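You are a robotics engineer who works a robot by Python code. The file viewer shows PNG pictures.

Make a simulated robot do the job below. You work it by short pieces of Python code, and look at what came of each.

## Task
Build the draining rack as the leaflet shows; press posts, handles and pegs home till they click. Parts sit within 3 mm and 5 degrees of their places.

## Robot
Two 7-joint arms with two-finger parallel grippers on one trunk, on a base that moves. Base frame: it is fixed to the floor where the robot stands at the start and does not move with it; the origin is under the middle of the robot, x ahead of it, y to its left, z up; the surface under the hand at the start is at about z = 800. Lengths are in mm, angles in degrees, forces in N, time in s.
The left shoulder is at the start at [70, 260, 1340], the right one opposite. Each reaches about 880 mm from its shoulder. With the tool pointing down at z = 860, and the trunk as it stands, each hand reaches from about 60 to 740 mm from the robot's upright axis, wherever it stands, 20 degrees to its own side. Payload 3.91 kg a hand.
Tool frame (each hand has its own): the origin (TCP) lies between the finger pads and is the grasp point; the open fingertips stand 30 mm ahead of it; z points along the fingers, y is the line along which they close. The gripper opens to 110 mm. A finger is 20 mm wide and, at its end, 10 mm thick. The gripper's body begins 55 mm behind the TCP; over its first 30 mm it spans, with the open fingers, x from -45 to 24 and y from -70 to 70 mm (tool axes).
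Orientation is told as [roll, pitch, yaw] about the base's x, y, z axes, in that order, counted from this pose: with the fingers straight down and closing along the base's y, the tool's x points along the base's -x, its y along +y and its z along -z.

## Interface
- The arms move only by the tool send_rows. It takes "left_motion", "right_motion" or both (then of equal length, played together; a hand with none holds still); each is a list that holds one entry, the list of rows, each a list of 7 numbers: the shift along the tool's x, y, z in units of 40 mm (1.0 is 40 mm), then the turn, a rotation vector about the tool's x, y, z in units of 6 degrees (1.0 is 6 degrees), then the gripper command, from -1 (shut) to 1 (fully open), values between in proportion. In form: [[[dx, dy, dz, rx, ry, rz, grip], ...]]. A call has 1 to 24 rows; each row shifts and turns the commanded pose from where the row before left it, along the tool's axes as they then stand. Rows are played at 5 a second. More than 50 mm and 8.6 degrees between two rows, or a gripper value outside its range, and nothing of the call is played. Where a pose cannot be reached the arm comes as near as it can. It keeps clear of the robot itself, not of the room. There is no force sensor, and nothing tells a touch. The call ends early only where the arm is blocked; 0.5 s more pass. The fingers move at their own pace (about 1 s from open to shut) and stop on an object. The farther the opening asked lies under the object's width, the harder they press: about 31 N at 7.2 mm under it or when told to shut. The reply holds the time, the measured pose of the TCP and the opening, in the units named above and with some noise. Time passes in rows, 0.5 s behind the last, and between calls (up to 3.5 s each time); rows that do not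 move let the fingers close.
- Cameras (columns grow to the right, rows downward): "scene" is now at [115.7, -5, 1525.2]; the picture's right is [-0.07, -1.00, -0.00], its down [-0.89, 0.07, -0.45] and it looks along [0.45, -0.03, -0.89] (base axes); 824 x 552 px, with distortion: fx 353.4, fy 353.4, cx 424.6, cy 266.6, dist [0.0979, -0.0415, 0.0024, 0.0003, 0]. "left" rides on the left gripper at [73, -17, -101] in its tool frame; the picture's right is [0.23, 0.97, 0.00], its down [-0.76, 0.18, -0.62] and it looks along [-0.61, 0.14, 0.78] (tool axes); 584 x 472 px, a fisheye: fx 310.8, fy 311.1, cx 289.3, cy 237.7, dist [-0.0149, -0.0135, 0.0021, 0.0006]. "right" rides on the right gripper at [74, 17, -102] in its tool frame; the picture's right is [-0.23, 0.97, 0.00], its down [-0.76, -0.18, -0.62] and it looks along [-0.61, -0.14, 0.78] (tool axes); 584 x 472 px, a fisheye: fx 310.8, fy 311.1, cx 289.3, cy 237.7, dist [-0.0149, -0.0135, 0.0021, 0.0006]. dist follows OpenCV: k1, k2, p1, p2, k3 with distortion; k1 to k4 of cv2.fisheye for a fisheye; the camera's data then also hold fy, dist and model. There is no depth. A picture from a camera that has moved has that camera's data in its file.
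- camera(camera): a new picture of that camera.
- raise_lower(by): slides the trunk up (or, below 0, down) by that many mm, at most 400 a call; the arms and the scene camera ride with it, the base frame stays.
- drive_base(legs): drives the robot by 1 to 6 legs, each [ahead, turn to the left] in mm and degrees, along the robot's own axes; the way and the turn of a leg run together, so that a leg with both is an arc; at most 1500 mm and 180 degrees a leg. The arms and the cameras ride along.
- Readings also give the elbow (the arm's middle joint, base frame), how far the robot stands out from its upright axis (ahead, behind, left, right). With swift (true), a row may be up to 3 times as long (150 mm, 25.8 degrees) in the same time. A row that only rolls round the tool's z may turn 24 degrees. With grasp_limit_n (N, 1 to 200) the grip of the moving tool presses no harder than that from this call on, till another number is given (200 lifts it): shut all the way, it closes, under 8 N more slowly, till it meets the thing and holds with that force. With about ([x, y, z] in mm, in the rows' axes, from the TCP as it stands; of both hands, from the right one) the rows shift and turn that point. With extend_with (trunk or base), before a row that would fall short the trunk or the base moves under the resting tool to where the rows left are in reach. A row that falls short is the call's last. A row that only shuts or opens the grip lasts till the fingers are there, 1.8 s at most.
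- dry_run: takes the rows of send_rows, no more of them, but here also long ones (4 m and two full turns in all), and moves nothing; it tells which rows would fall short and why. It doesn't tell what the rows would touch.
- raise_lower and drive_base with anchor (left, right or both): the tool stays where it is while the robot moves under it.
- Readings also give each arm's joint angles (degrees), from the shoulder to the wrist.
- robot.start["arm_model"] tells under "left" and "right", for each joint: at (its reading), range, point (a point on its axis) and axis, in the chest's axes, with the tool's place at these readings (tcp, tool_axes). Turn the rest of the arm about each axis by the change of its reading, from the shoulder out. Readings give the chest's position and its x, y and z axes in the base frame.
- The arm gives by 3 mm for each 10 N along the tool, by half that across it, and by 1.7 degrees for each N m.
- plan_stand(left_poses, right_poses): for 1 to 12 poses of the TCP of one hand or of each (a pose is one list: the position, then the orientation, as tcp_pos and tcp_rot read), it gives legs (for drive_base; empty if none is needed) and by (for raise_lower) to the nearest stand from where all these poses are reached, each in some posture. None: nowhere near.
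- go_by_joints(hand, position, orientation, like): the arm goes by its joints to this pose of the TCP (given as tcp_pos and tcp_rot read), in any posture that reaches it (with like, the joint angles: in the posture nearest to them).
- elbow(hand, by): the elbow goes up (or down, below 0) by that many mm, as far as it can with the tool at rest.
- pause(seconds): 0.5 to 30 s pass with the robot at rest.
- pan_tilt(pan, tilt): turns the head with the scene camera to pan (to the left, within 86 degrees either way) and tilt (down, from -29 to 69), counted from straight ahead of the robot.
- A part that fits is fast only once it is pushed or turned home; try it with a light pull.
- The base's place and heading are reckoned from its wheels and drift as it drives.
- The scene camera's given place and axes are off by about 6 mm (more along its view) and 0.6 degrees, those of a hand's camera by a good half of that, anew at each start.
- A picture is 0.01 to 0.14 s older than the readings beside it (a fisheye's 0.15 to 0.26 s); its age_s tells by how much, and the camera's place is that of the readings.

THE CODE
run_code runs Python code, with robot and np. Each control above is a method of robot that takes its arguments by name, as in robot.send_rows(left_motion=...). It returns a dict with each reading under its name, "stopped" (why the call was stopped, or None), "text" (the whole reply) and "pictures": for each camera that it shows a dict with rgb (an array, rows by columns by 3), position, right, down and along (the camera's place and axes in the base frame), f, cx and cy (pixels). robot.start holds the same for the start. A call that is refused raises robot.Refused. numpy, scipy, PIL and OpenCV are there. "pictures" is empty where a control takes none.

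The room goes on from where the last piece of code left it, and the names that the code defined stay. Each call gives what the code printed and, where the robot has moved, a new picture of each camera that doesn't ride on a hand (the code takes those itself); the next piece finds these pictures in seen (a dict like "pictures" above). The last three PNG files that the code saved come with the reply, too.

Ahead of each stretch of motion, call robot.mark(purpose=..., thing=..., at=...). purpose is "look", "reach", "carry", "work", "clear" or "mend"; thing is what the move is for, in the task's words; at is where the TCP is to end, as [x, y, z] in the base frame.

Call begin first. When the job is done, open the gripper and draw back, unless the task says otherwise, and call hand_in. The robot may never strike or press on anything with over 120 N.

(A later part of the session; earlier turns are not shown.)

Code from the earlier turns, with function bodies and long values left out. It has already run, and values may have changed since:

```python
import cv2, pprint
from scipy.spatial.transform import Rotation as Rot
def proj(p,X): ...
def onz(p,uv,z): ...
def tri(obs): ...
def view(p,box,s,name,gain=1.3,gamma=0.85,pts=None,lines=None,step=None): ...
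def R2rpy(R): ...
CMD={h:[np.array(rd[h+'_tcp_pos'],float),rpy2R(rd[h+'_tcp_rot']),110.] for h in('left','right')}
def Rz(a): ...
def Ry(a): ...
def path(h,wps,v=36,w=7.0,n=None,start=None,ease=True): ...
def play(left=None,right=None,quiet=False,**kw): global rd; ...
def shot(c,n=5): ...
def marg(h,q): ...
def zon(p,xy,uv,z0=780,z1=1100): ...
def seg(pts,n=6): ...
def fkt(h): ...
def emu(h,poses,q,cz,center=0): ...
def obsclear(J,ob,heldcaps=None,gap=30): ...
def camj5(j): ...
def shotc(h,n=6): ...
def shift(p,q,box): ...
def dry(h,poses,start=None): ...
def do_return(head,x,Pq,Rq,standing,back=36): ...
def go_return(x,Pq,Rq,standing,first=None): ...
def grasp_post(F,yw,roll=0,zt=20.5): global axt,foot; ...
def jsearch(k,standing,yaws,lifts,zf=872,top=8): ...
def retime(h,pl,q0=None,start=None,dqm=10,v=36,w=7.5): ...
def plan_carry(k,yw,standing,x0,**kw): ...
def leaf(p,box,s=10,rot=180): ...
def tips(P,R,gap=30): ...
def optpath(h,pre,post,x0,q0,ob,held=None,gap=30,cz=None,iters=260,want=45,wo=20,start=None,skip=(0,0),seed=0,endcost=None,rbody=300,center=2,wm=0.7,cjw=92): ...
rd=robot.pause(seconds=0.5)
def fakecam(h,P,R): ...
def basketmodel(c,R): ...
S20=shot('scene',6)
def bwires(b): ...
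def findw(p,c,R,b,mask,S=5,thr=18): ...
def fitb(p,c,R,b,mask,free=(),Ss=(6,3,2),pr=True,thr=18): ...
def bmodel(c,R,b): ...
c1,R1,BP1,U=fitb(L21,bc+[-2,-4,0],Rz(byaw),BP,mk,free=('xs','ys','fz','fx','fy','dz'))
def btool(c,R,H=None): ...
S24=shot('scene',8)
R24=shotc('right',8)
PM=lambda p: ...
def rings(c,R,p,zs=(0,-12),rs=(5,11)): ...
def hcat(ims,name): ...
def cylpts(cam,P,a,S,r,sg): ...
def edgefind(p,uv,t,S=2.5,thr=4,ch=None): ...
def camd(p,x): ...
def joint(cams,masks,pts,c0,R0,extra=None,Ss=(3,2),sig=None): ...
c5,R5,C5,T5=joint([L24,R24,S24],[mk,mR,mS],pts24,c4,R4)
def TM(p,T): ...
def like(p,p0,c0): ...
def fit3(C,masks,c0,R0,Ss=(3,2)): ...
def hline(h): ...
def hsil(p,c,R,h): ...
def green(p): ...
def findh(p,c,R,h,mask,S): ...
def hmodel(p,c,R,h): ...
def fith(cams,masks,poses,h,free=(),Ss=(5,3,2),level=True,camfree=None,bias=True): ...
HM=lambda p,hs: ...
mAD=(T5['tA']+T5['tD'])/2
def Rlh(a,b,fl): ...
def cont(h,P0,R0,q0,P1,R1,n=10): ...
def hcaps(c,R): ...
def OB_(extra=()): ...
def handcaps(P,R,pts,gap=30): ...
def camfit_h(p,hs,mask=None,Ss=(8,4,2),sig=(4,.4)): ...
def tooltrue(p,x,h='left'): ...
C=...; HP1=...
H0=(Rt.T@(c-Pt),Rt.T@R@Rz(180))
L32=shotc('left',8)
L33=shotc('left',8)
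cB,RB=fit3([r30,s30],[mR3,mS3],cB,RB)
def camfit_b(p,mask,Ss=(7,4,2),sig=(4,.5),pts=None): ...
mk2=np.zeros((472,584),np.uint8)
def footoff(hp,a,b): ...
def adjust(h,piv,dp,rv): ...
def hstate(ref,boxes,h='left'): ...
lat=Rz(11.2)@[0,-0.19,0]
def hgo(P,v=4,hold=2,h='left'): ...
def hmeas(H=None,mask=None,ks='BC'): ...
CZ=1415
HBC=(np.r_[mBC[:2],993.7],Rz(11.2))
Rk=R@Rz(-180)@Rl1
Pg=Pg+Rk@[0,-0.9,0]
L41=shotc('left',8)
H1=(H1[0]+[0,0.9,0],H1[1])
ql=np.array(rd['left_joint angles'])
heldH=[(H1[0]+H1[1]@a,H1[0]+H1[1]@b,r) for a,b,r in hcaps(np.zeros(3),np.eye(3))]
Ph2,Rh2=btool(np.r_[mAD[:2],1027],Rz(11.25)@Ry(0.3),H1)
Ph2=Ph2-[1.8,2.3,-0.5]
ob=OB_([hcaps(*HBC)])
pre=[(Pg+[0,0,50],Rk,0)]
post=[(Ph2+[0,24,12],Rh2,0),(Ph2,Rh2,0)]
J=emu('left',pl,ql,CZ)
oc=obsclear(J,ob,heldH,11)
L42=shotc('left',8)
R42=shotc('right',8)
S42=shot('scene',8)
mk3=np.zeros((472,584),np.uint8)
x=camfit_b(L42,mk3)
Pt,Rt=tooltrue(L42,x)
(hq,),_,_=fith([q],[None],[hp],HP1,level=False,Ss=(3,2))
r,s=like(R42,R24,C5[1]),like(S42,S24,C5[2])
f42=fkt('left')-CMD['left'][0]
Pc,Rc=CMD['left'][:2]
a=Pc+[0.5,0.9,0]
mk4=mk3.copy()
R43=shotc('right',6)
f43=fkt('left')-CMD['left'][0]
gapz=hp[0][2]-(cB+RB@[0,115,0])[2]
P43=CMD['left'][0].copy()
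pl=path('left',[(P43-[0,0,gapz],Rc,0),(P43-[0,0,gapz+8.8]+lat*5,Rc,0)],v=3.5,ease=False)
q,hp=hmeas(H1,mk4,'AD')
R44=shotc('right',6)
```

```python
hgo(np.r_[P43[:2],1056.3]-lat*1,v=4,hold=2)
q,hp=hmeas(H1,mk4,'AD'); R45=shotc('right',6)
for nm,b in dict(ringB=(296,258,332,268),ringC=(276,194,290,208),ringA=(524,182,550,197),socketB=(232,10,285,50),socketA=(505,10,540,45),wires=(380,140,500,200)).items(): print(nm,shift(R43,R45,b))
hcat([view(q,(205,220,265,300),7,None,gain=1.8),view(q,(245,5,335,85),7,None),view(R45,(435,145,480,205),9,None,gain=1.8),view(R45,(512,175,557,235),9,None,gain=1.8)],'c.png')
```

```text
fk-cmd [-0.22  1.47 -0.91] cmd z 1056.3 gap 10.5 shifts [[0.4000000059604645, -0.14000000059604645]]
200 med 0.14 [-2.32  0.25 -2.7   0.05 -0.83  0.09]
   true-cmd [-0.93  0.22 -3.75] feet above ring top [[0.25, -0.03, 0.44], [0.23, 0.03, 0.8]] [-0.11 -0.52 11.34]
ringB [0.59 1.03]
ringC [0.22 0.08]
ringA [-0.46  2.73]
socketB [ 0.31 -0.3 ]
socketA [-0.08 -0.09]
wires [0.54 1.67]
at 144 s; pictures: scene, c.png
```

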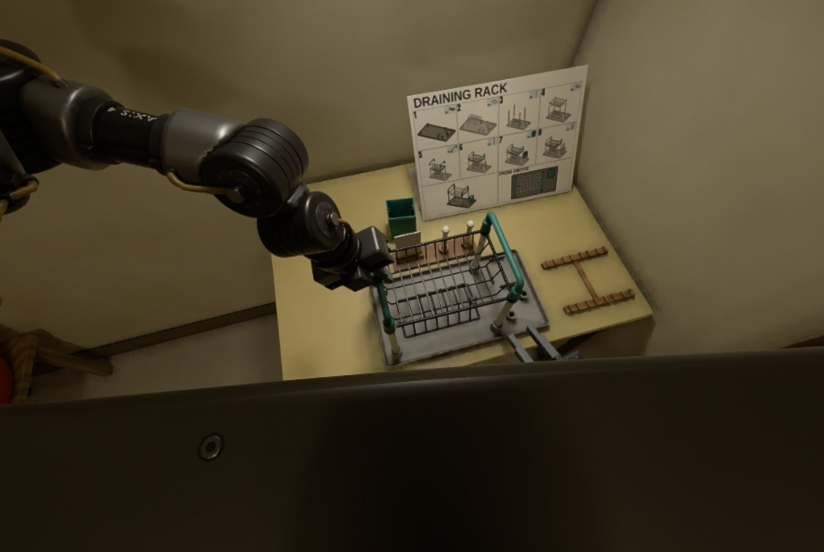

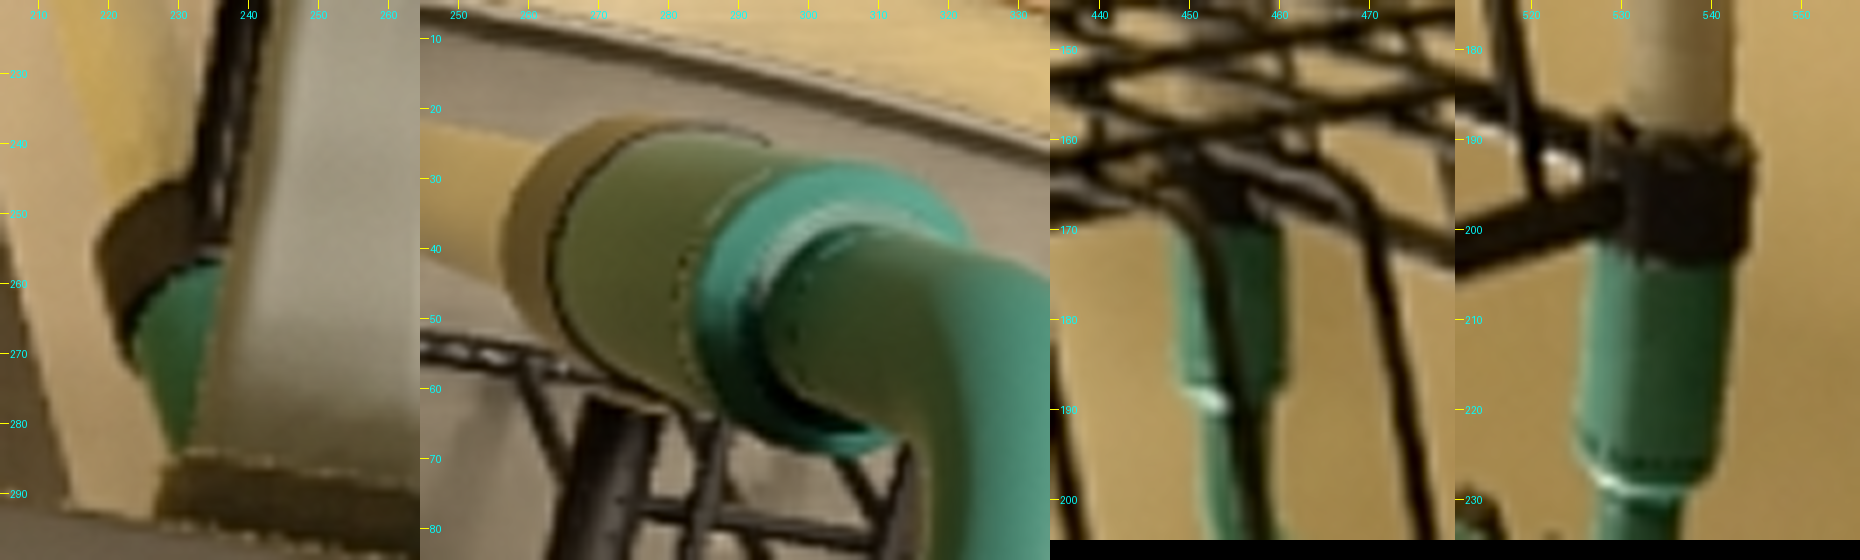

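```python
l24=C5[0]; r24=C5[1]; s20=like(S20,S24,C5[2]); l42=camd(L42,camfit_b(L42,mk4)); l33=camd(L33,camfit_b(L33,mk2)); l20=C[1]
hcat([view(l24,(55,70,210,250),6,None,gain=1.3),view(l42,(350,0,465,60),7,None,gain=1.2)],'a.png')
view(s20,(380,190,550,335),9,'b.png',gain=1.45)
view(l20,(305,0,465,130),9,'c.png',gain=1.4)
```

```text
206 med 0.16 [-0.46  0.04  1.14  0.49 -0.5   0.08]
212 med 0.13 [ 0.11  1.97  0.27  0.2  -0.8   0.12]
at 144 s; pictures: a.png, b.png, c.png
```

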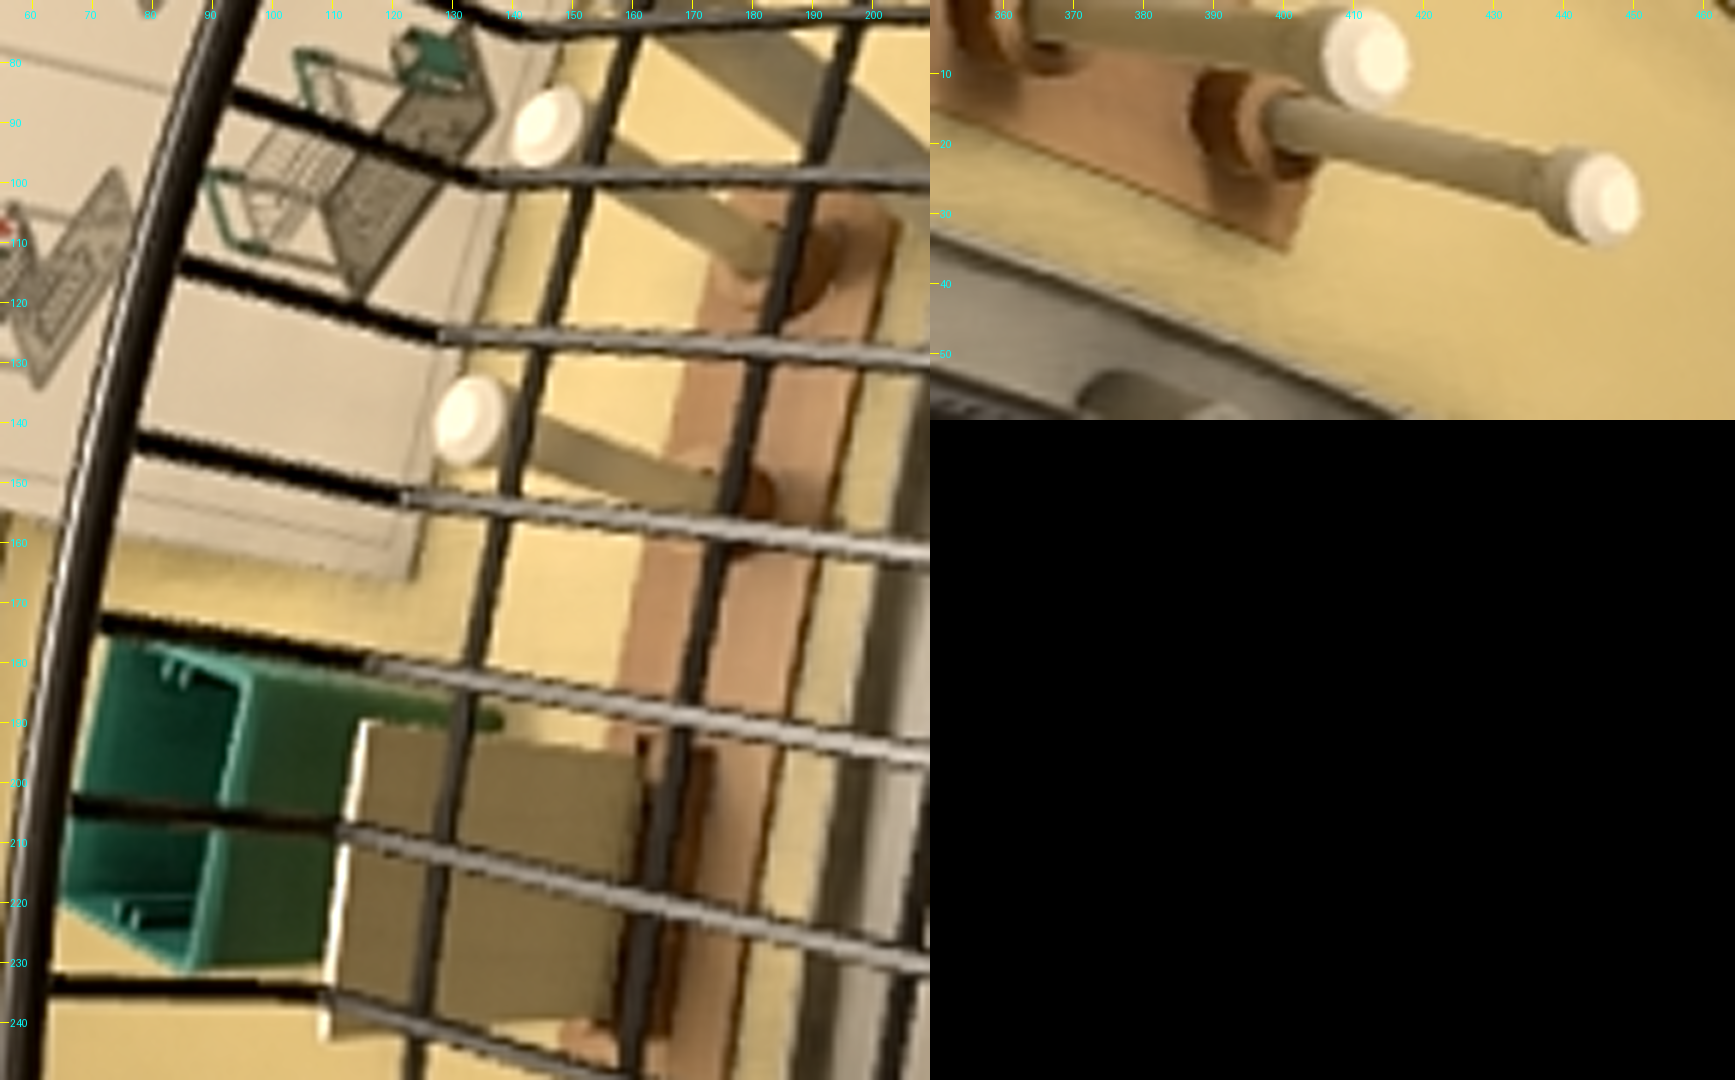

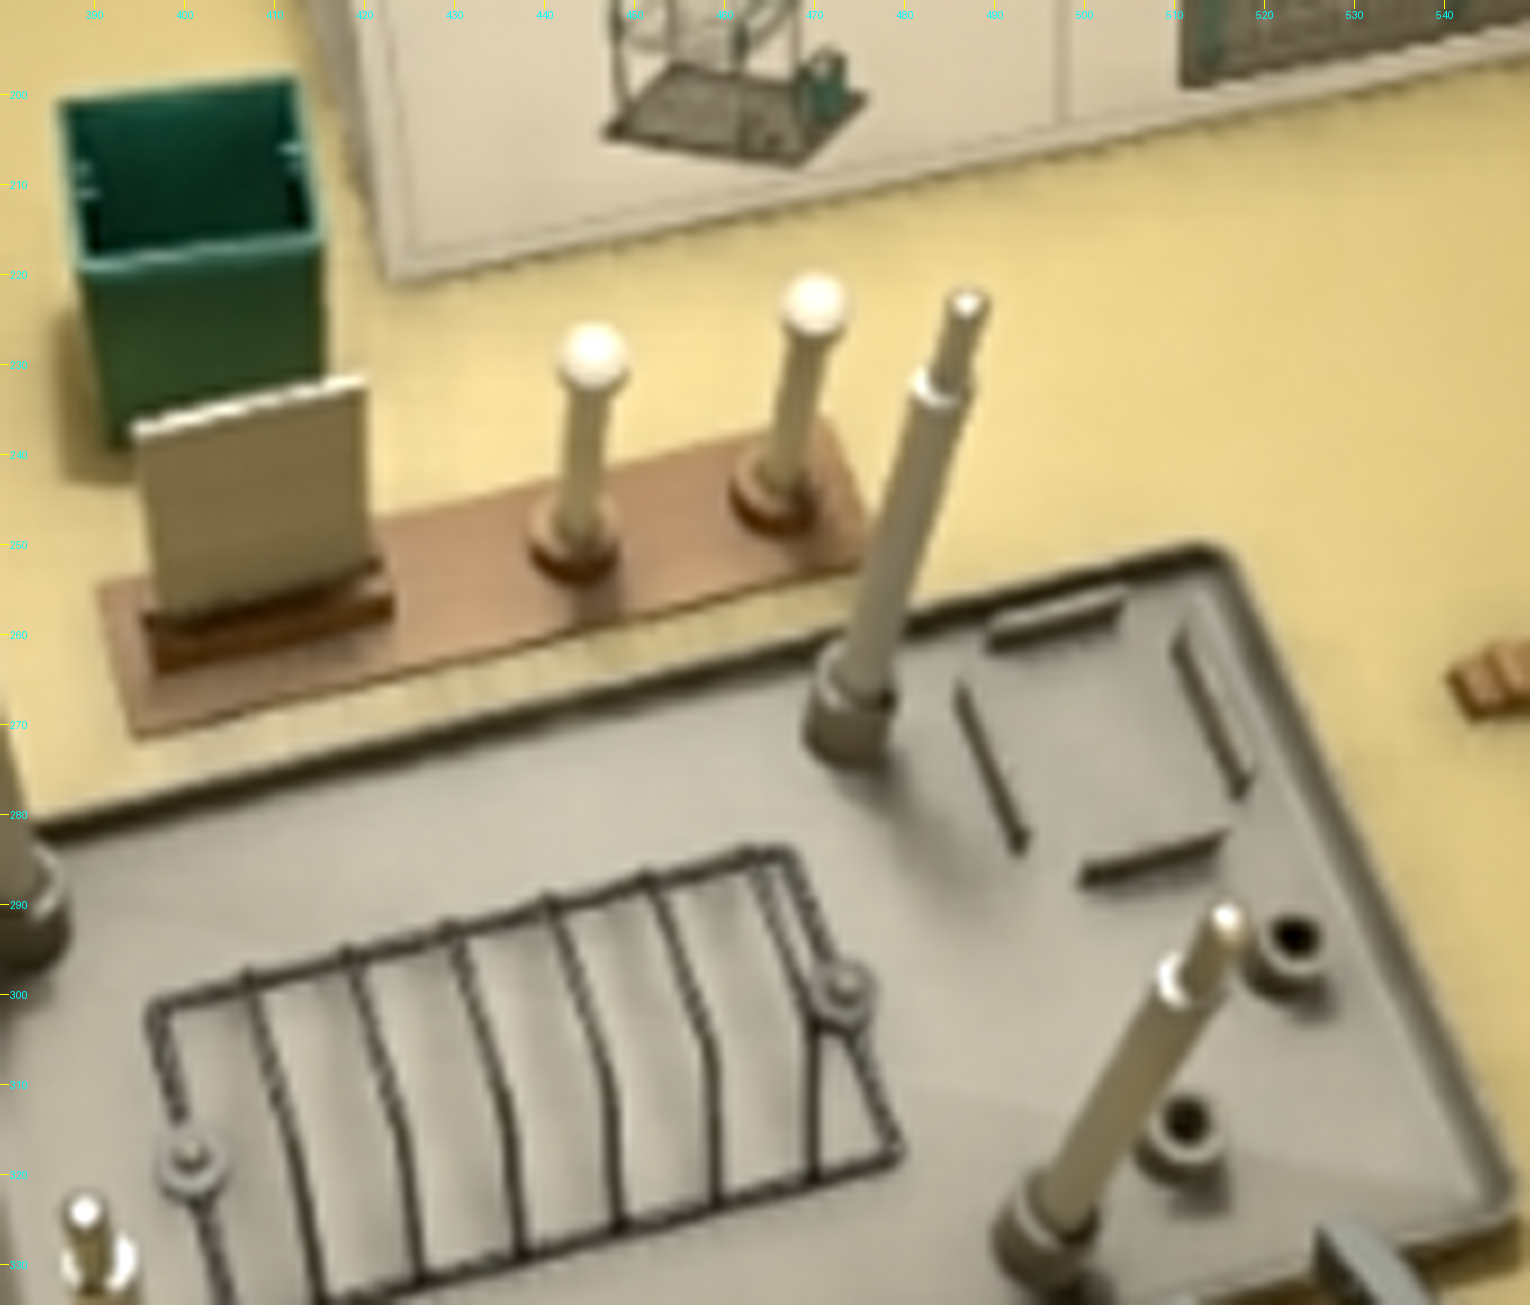

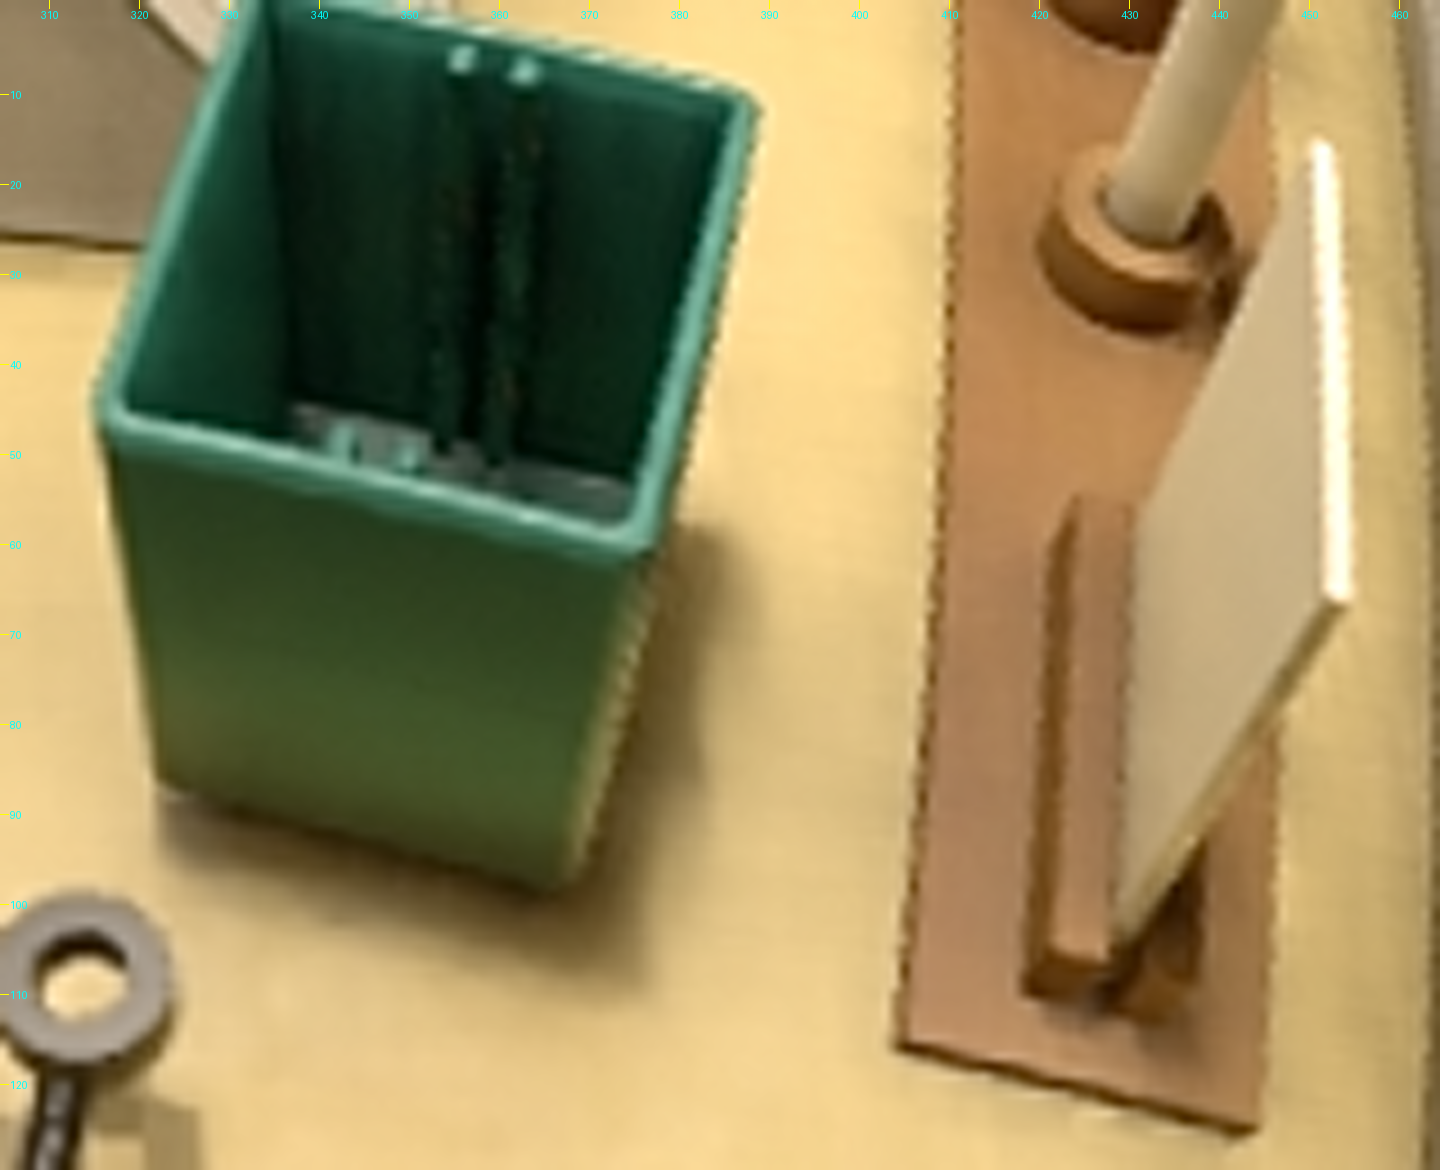

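```python
Q={}
for k,o in dict(P1=[(l24,(132.6,139.5)),(l42,(412.4,7.8)),(s20,(445.4,228.6))],P2=[(l24,(145.5,90.5)),(l42,(447.0,28.0)),(s20,(470.0,222.9))],
  c1=[(l20,(431.5,22.5)),(s20,(443.4,247.8))],c2=[(l42,(398.8,16.0)),(s20,(465.4,242.5))],
  FL=[(l20,(315.0,46.5)),(s20,(386.0,200.4)),(l24,(63.5,219))],NL=[(l20,(377,61)),(s20,(388.0,219.7)),(l24,(86.5,231.8))],NR=[(l20,(389,11)),(s20,(415.6,216.3)),(l24,(97.5,181.5))],FR=[(s20,(412.6,197.7)),(l24,(73,173))],
  dR=[(l20,(451.4,15.6)),(s20,(420.0,231.8)),(l24,(115.0,189.8))],dL=[(l20,(453.3,66.0)),(s20,(394.5,237.3)),(l24,(108.3,242.5))]).items():
    Q[k],e=tri([(p,np.array(uv,float)) for p,uv in o]); print(k,Q[k].round(1),[x.tolist() for x in e])
print('cup bottom',onz(l20,np.array([[321.7,87.0],[368,99.]]),799).round(1))
print('divider at holder',zon(l20,Q['dL'],np.array([428.5,104.])),onz(l20,np.array([[428.5,104.]]),817))
hcat([view(l33,(195,5,315,150),6,None,gain=1.3),view(l24,(215,35,335,135),7,None,gain=1.2)],'a.png')
view(r24,(60,5,260,100),8,'b.png',gain=1.5)
view(r24,(80,95,240,205),10,'c.png',gain=1.3)
```

```text
P1 [556.8 -84.2 906.5] [[-0.2, -0.3], [-0.2, 0.0], [-0.0, 0.1]]
P2 [ 568.5 -142.9  906.8] [[-0.2, -0.2], [-0.3, 0.1], [0.0, -0.1]]
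c1 [557.1 -84.6 817.7] [[0.1, 0.3], [0.1, -0.1]]
c2 [ 569.5 -142.3  815.8] [[-0.0, 0.0], [0.0, -0.0]]
FL [658.4  52.6 891.7] [[-0.5, -1.7], [-0.4, -0.1], [0.8, 0.3]]
NL [601.1  48.7 891.8] [[-0.3, -1.0], [-0.1, -0.1], [0.5, 0.4]]
NR [607.2 -17.9 890.1] [[-0.7, -1.4], [-0.0, 0.1], [0.6, 0.8]]
FR [658.1 -14.5 897.4] [[0.2, -0.2], [0.1, 0.4]]
dR [549.3 -24.5 912.6] [[-0.1, -0.8], [-0.2, -0.3], [0.9, 0.4]]
dL [537.8  34.4 912.6] [[-0.2, -1.0], [-0.4, 0.0], [0.5, -0.0]]
cup bottom [[656.6  55.  799. ]
 [601.   50.3 799. ]]
divider at holder (np.float64(818.3000000000087), np.float64(2.742927648049364)) [534.66  34.58 817.  ]
at 144 s; pictures: a.png, b.png, c.png
```

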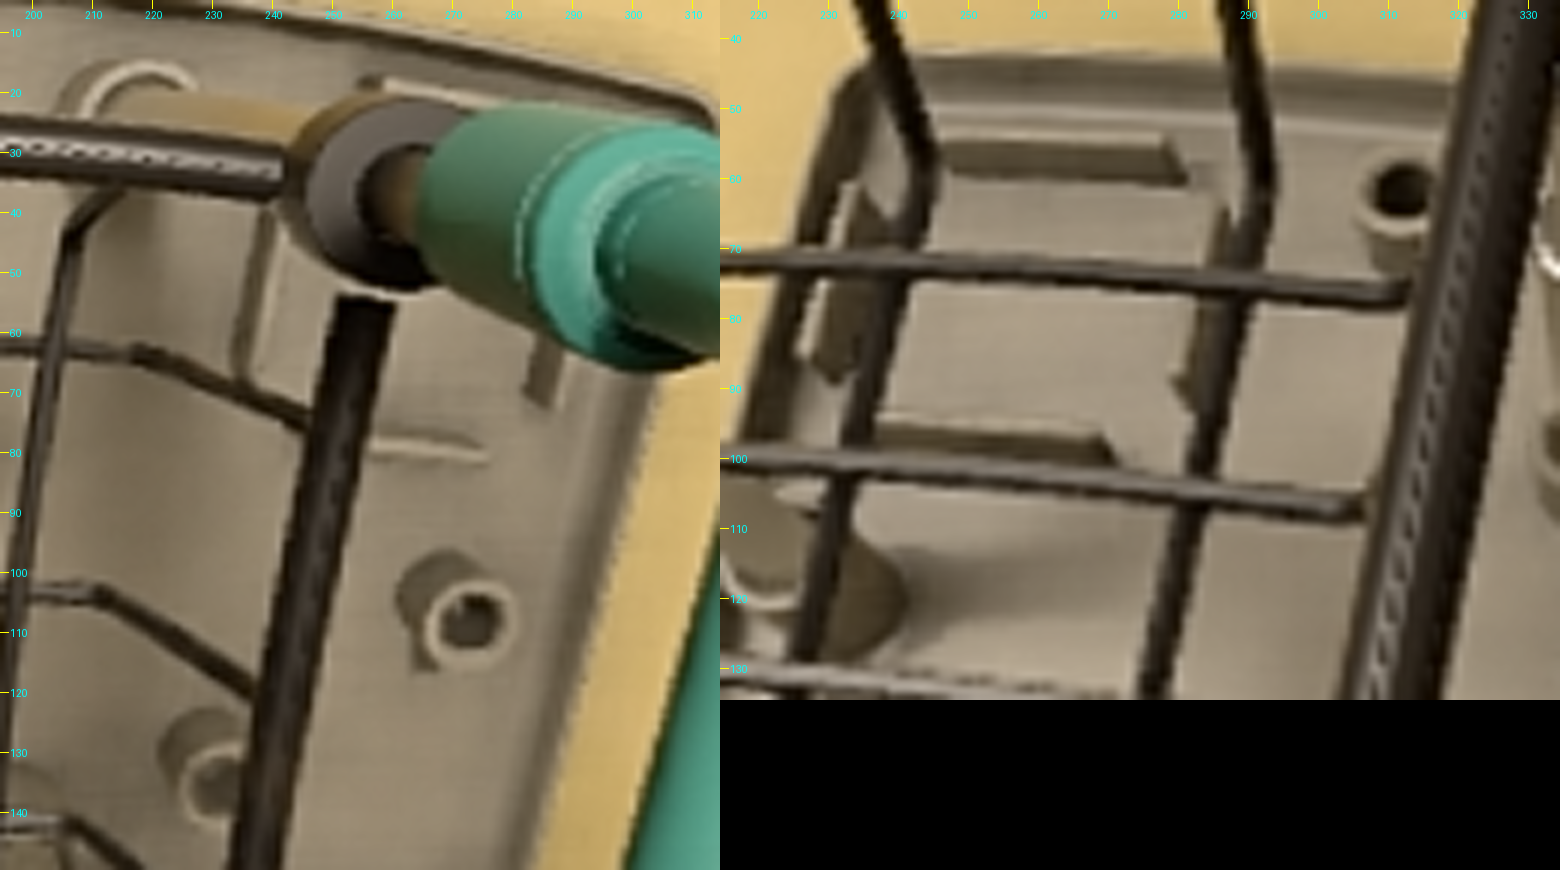

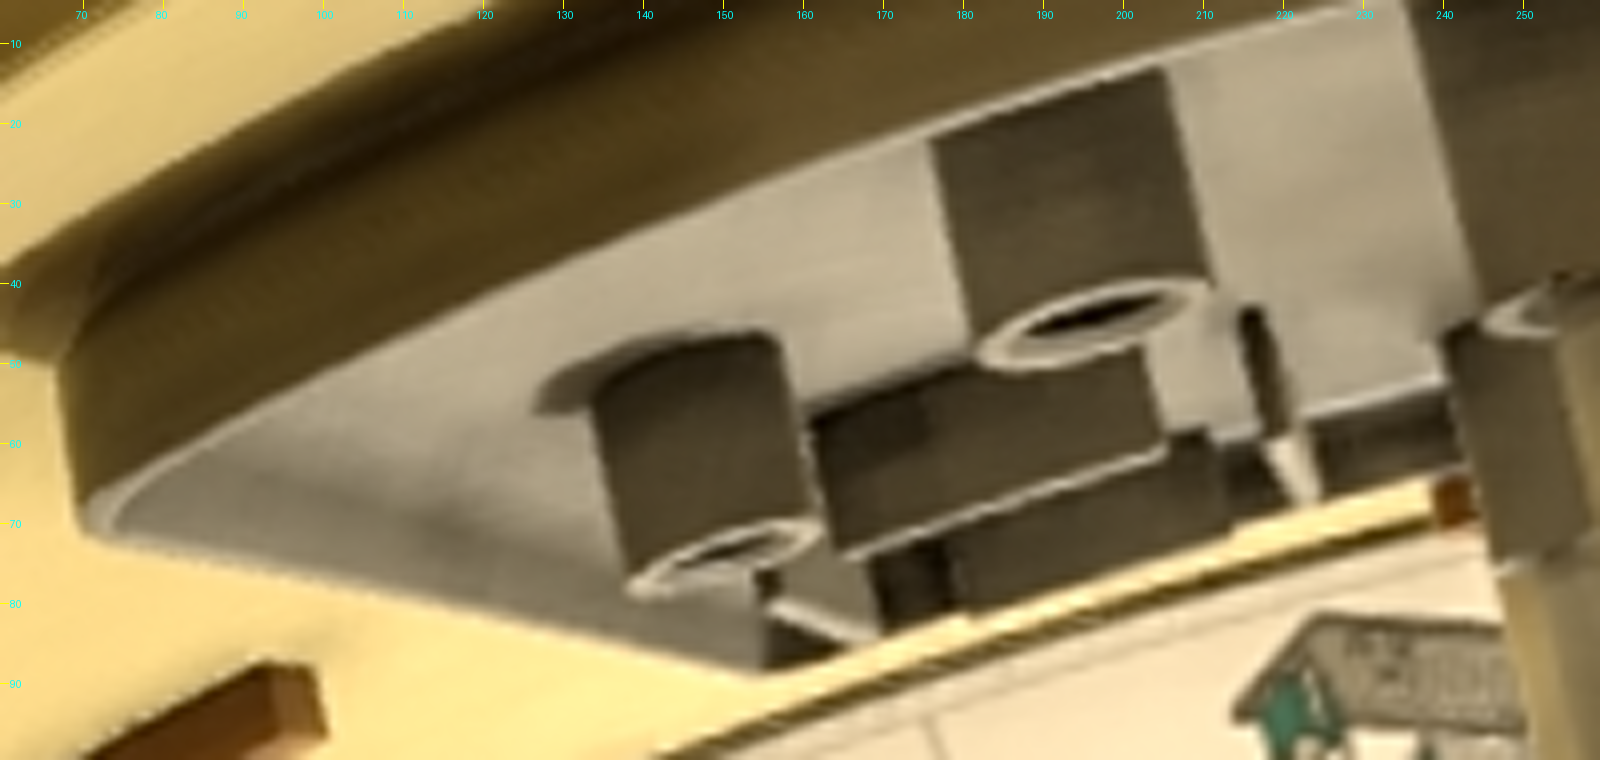

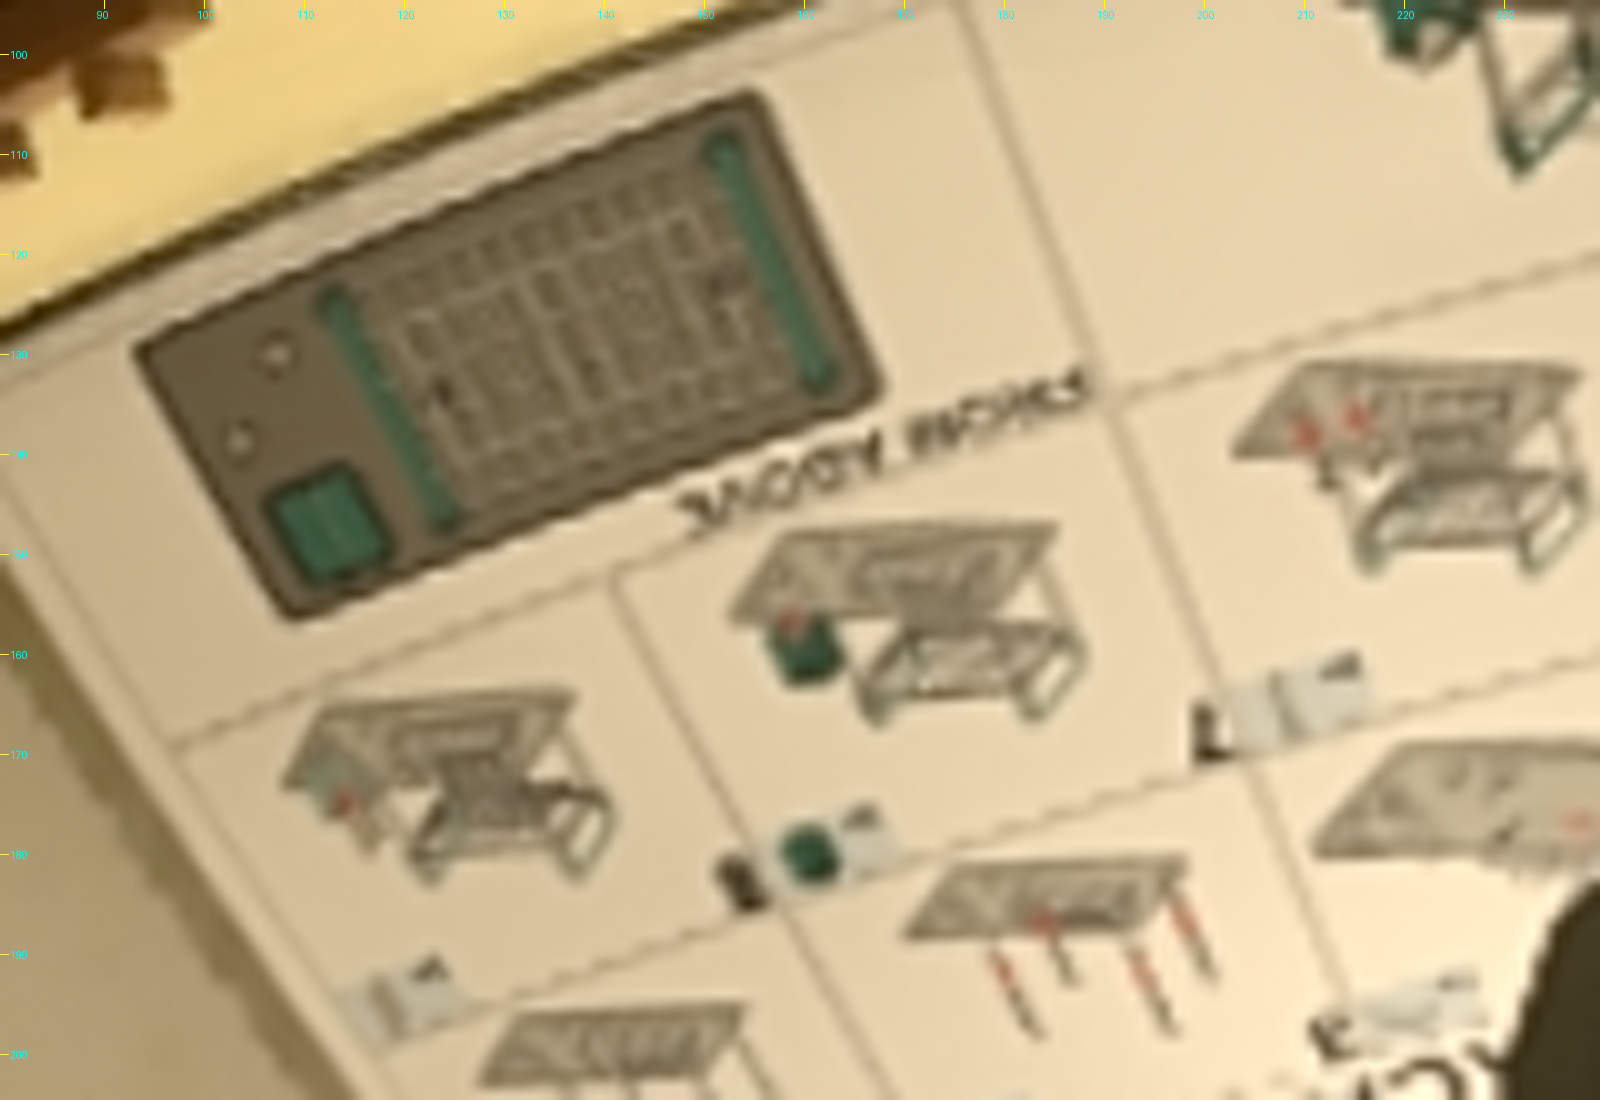

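```python
TC=np.array([398.5,-54.5,0]); RT=Rz(11.25); uvw=lambda X:((np.array(X)-TC)@RT).round(1); W_=lambda u,v,z:TC+RT@np.array([u,v,z],float)
for k,o in dict(E=[(r24,(196.3,45.0)),(s20,(511.3,314.7))],F=[(r24,(150.3,74.2)),(s20,(523.3,294.2)),(l33,(273.0,108.3)),(l24,(312.0,62.2))],
  nearR=[(r24,(164.8,74.2)),(l33,(275.8,80.6))],nearL=[(r24,(205.5,60.8)),(s20,(500.0,285.4))],
  leftN=[(r24,(219.3,59.7)),(l24,(269,96.0))],rightN=[(r24,(155.7,80)),(l24,(278.6,54.0)),(l33,(287.6,72.5))]).items():
    Q[k],e=tri([(p,np.array(uv,float)) for p,uv in o]); print(k,Q[k].round(1),uvw(Q[k]),[x.tolist() for x in e])
def tabs(u0,v0,a,b,La,Lb,zt,t=2.5,z0=803):
    L=[]
    for s in(-1,1):
        for z in(zt,):
            L.append(seg([W_(u0+s*(a+dt),v0+dl*La/2,z) for dt,dl in((0,-1),(t,-1),(t,1),(0,1),(0,-1))]))
            L.append(seg([W_(u0+dl*Lb/2,v0+s*(b+dt),z) for dt,dl in((0,-1),(t,-1),(t,1),(0,1),(0,-1))]))
    return L
TB=(55,-175,35,30,36,44,817)
hcat([view(p,b,s,None,gain=1.4,lines=[proj(p,l) for l in tabs(*TB)]) for p,b,s in((s20,(478,245,528,295),14),(l24,(215,40,300,110),10))],'a.png')
hcat([view(p,b,s,None,gain=1.4,lines=[proj(p,l) for l in tabs(*TB)]) for p,b,s in((r24,(145,35,235,95),10),(l33,(225,10,305,90),8))],'b.png')
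```

```text
E [ 366.3 -219.7  828.2] [ -63.8 -155.7  828.2] [[0.2, -0.1], [0.1, -0.0]]
F [ 417.8 -256.5  825.8] [ -20.5 -201.9  825.8] [[-0.9, -1.4], [-0.6, -1.2], [-0.4, 1.7], [0.3, -0.2]]
nearR [ 454.1 -245.6  823.4] [  17.3 -198.3  823.4] [[0.1, -0.1], [0.1, 0.0]]
nearL [ 441.2 -207.9  824.3] [  12.  -158.8  824.3] [[0.2, -0.2], [0.1, -0.0]]
leftN [ 452.  -194.6  824.3] [  25.2 -147.8  824.3] [[-0.1, 0.1], [-0.0, 0.1]]
rightN [ 467.4 -256.2  822.9] [  28.2 -211.3  822.9] [[-0.6, -0.4], [-1.4, 0.3], [0.1, 1.2]]
at 144 s; pictures: a.png, b.png
```

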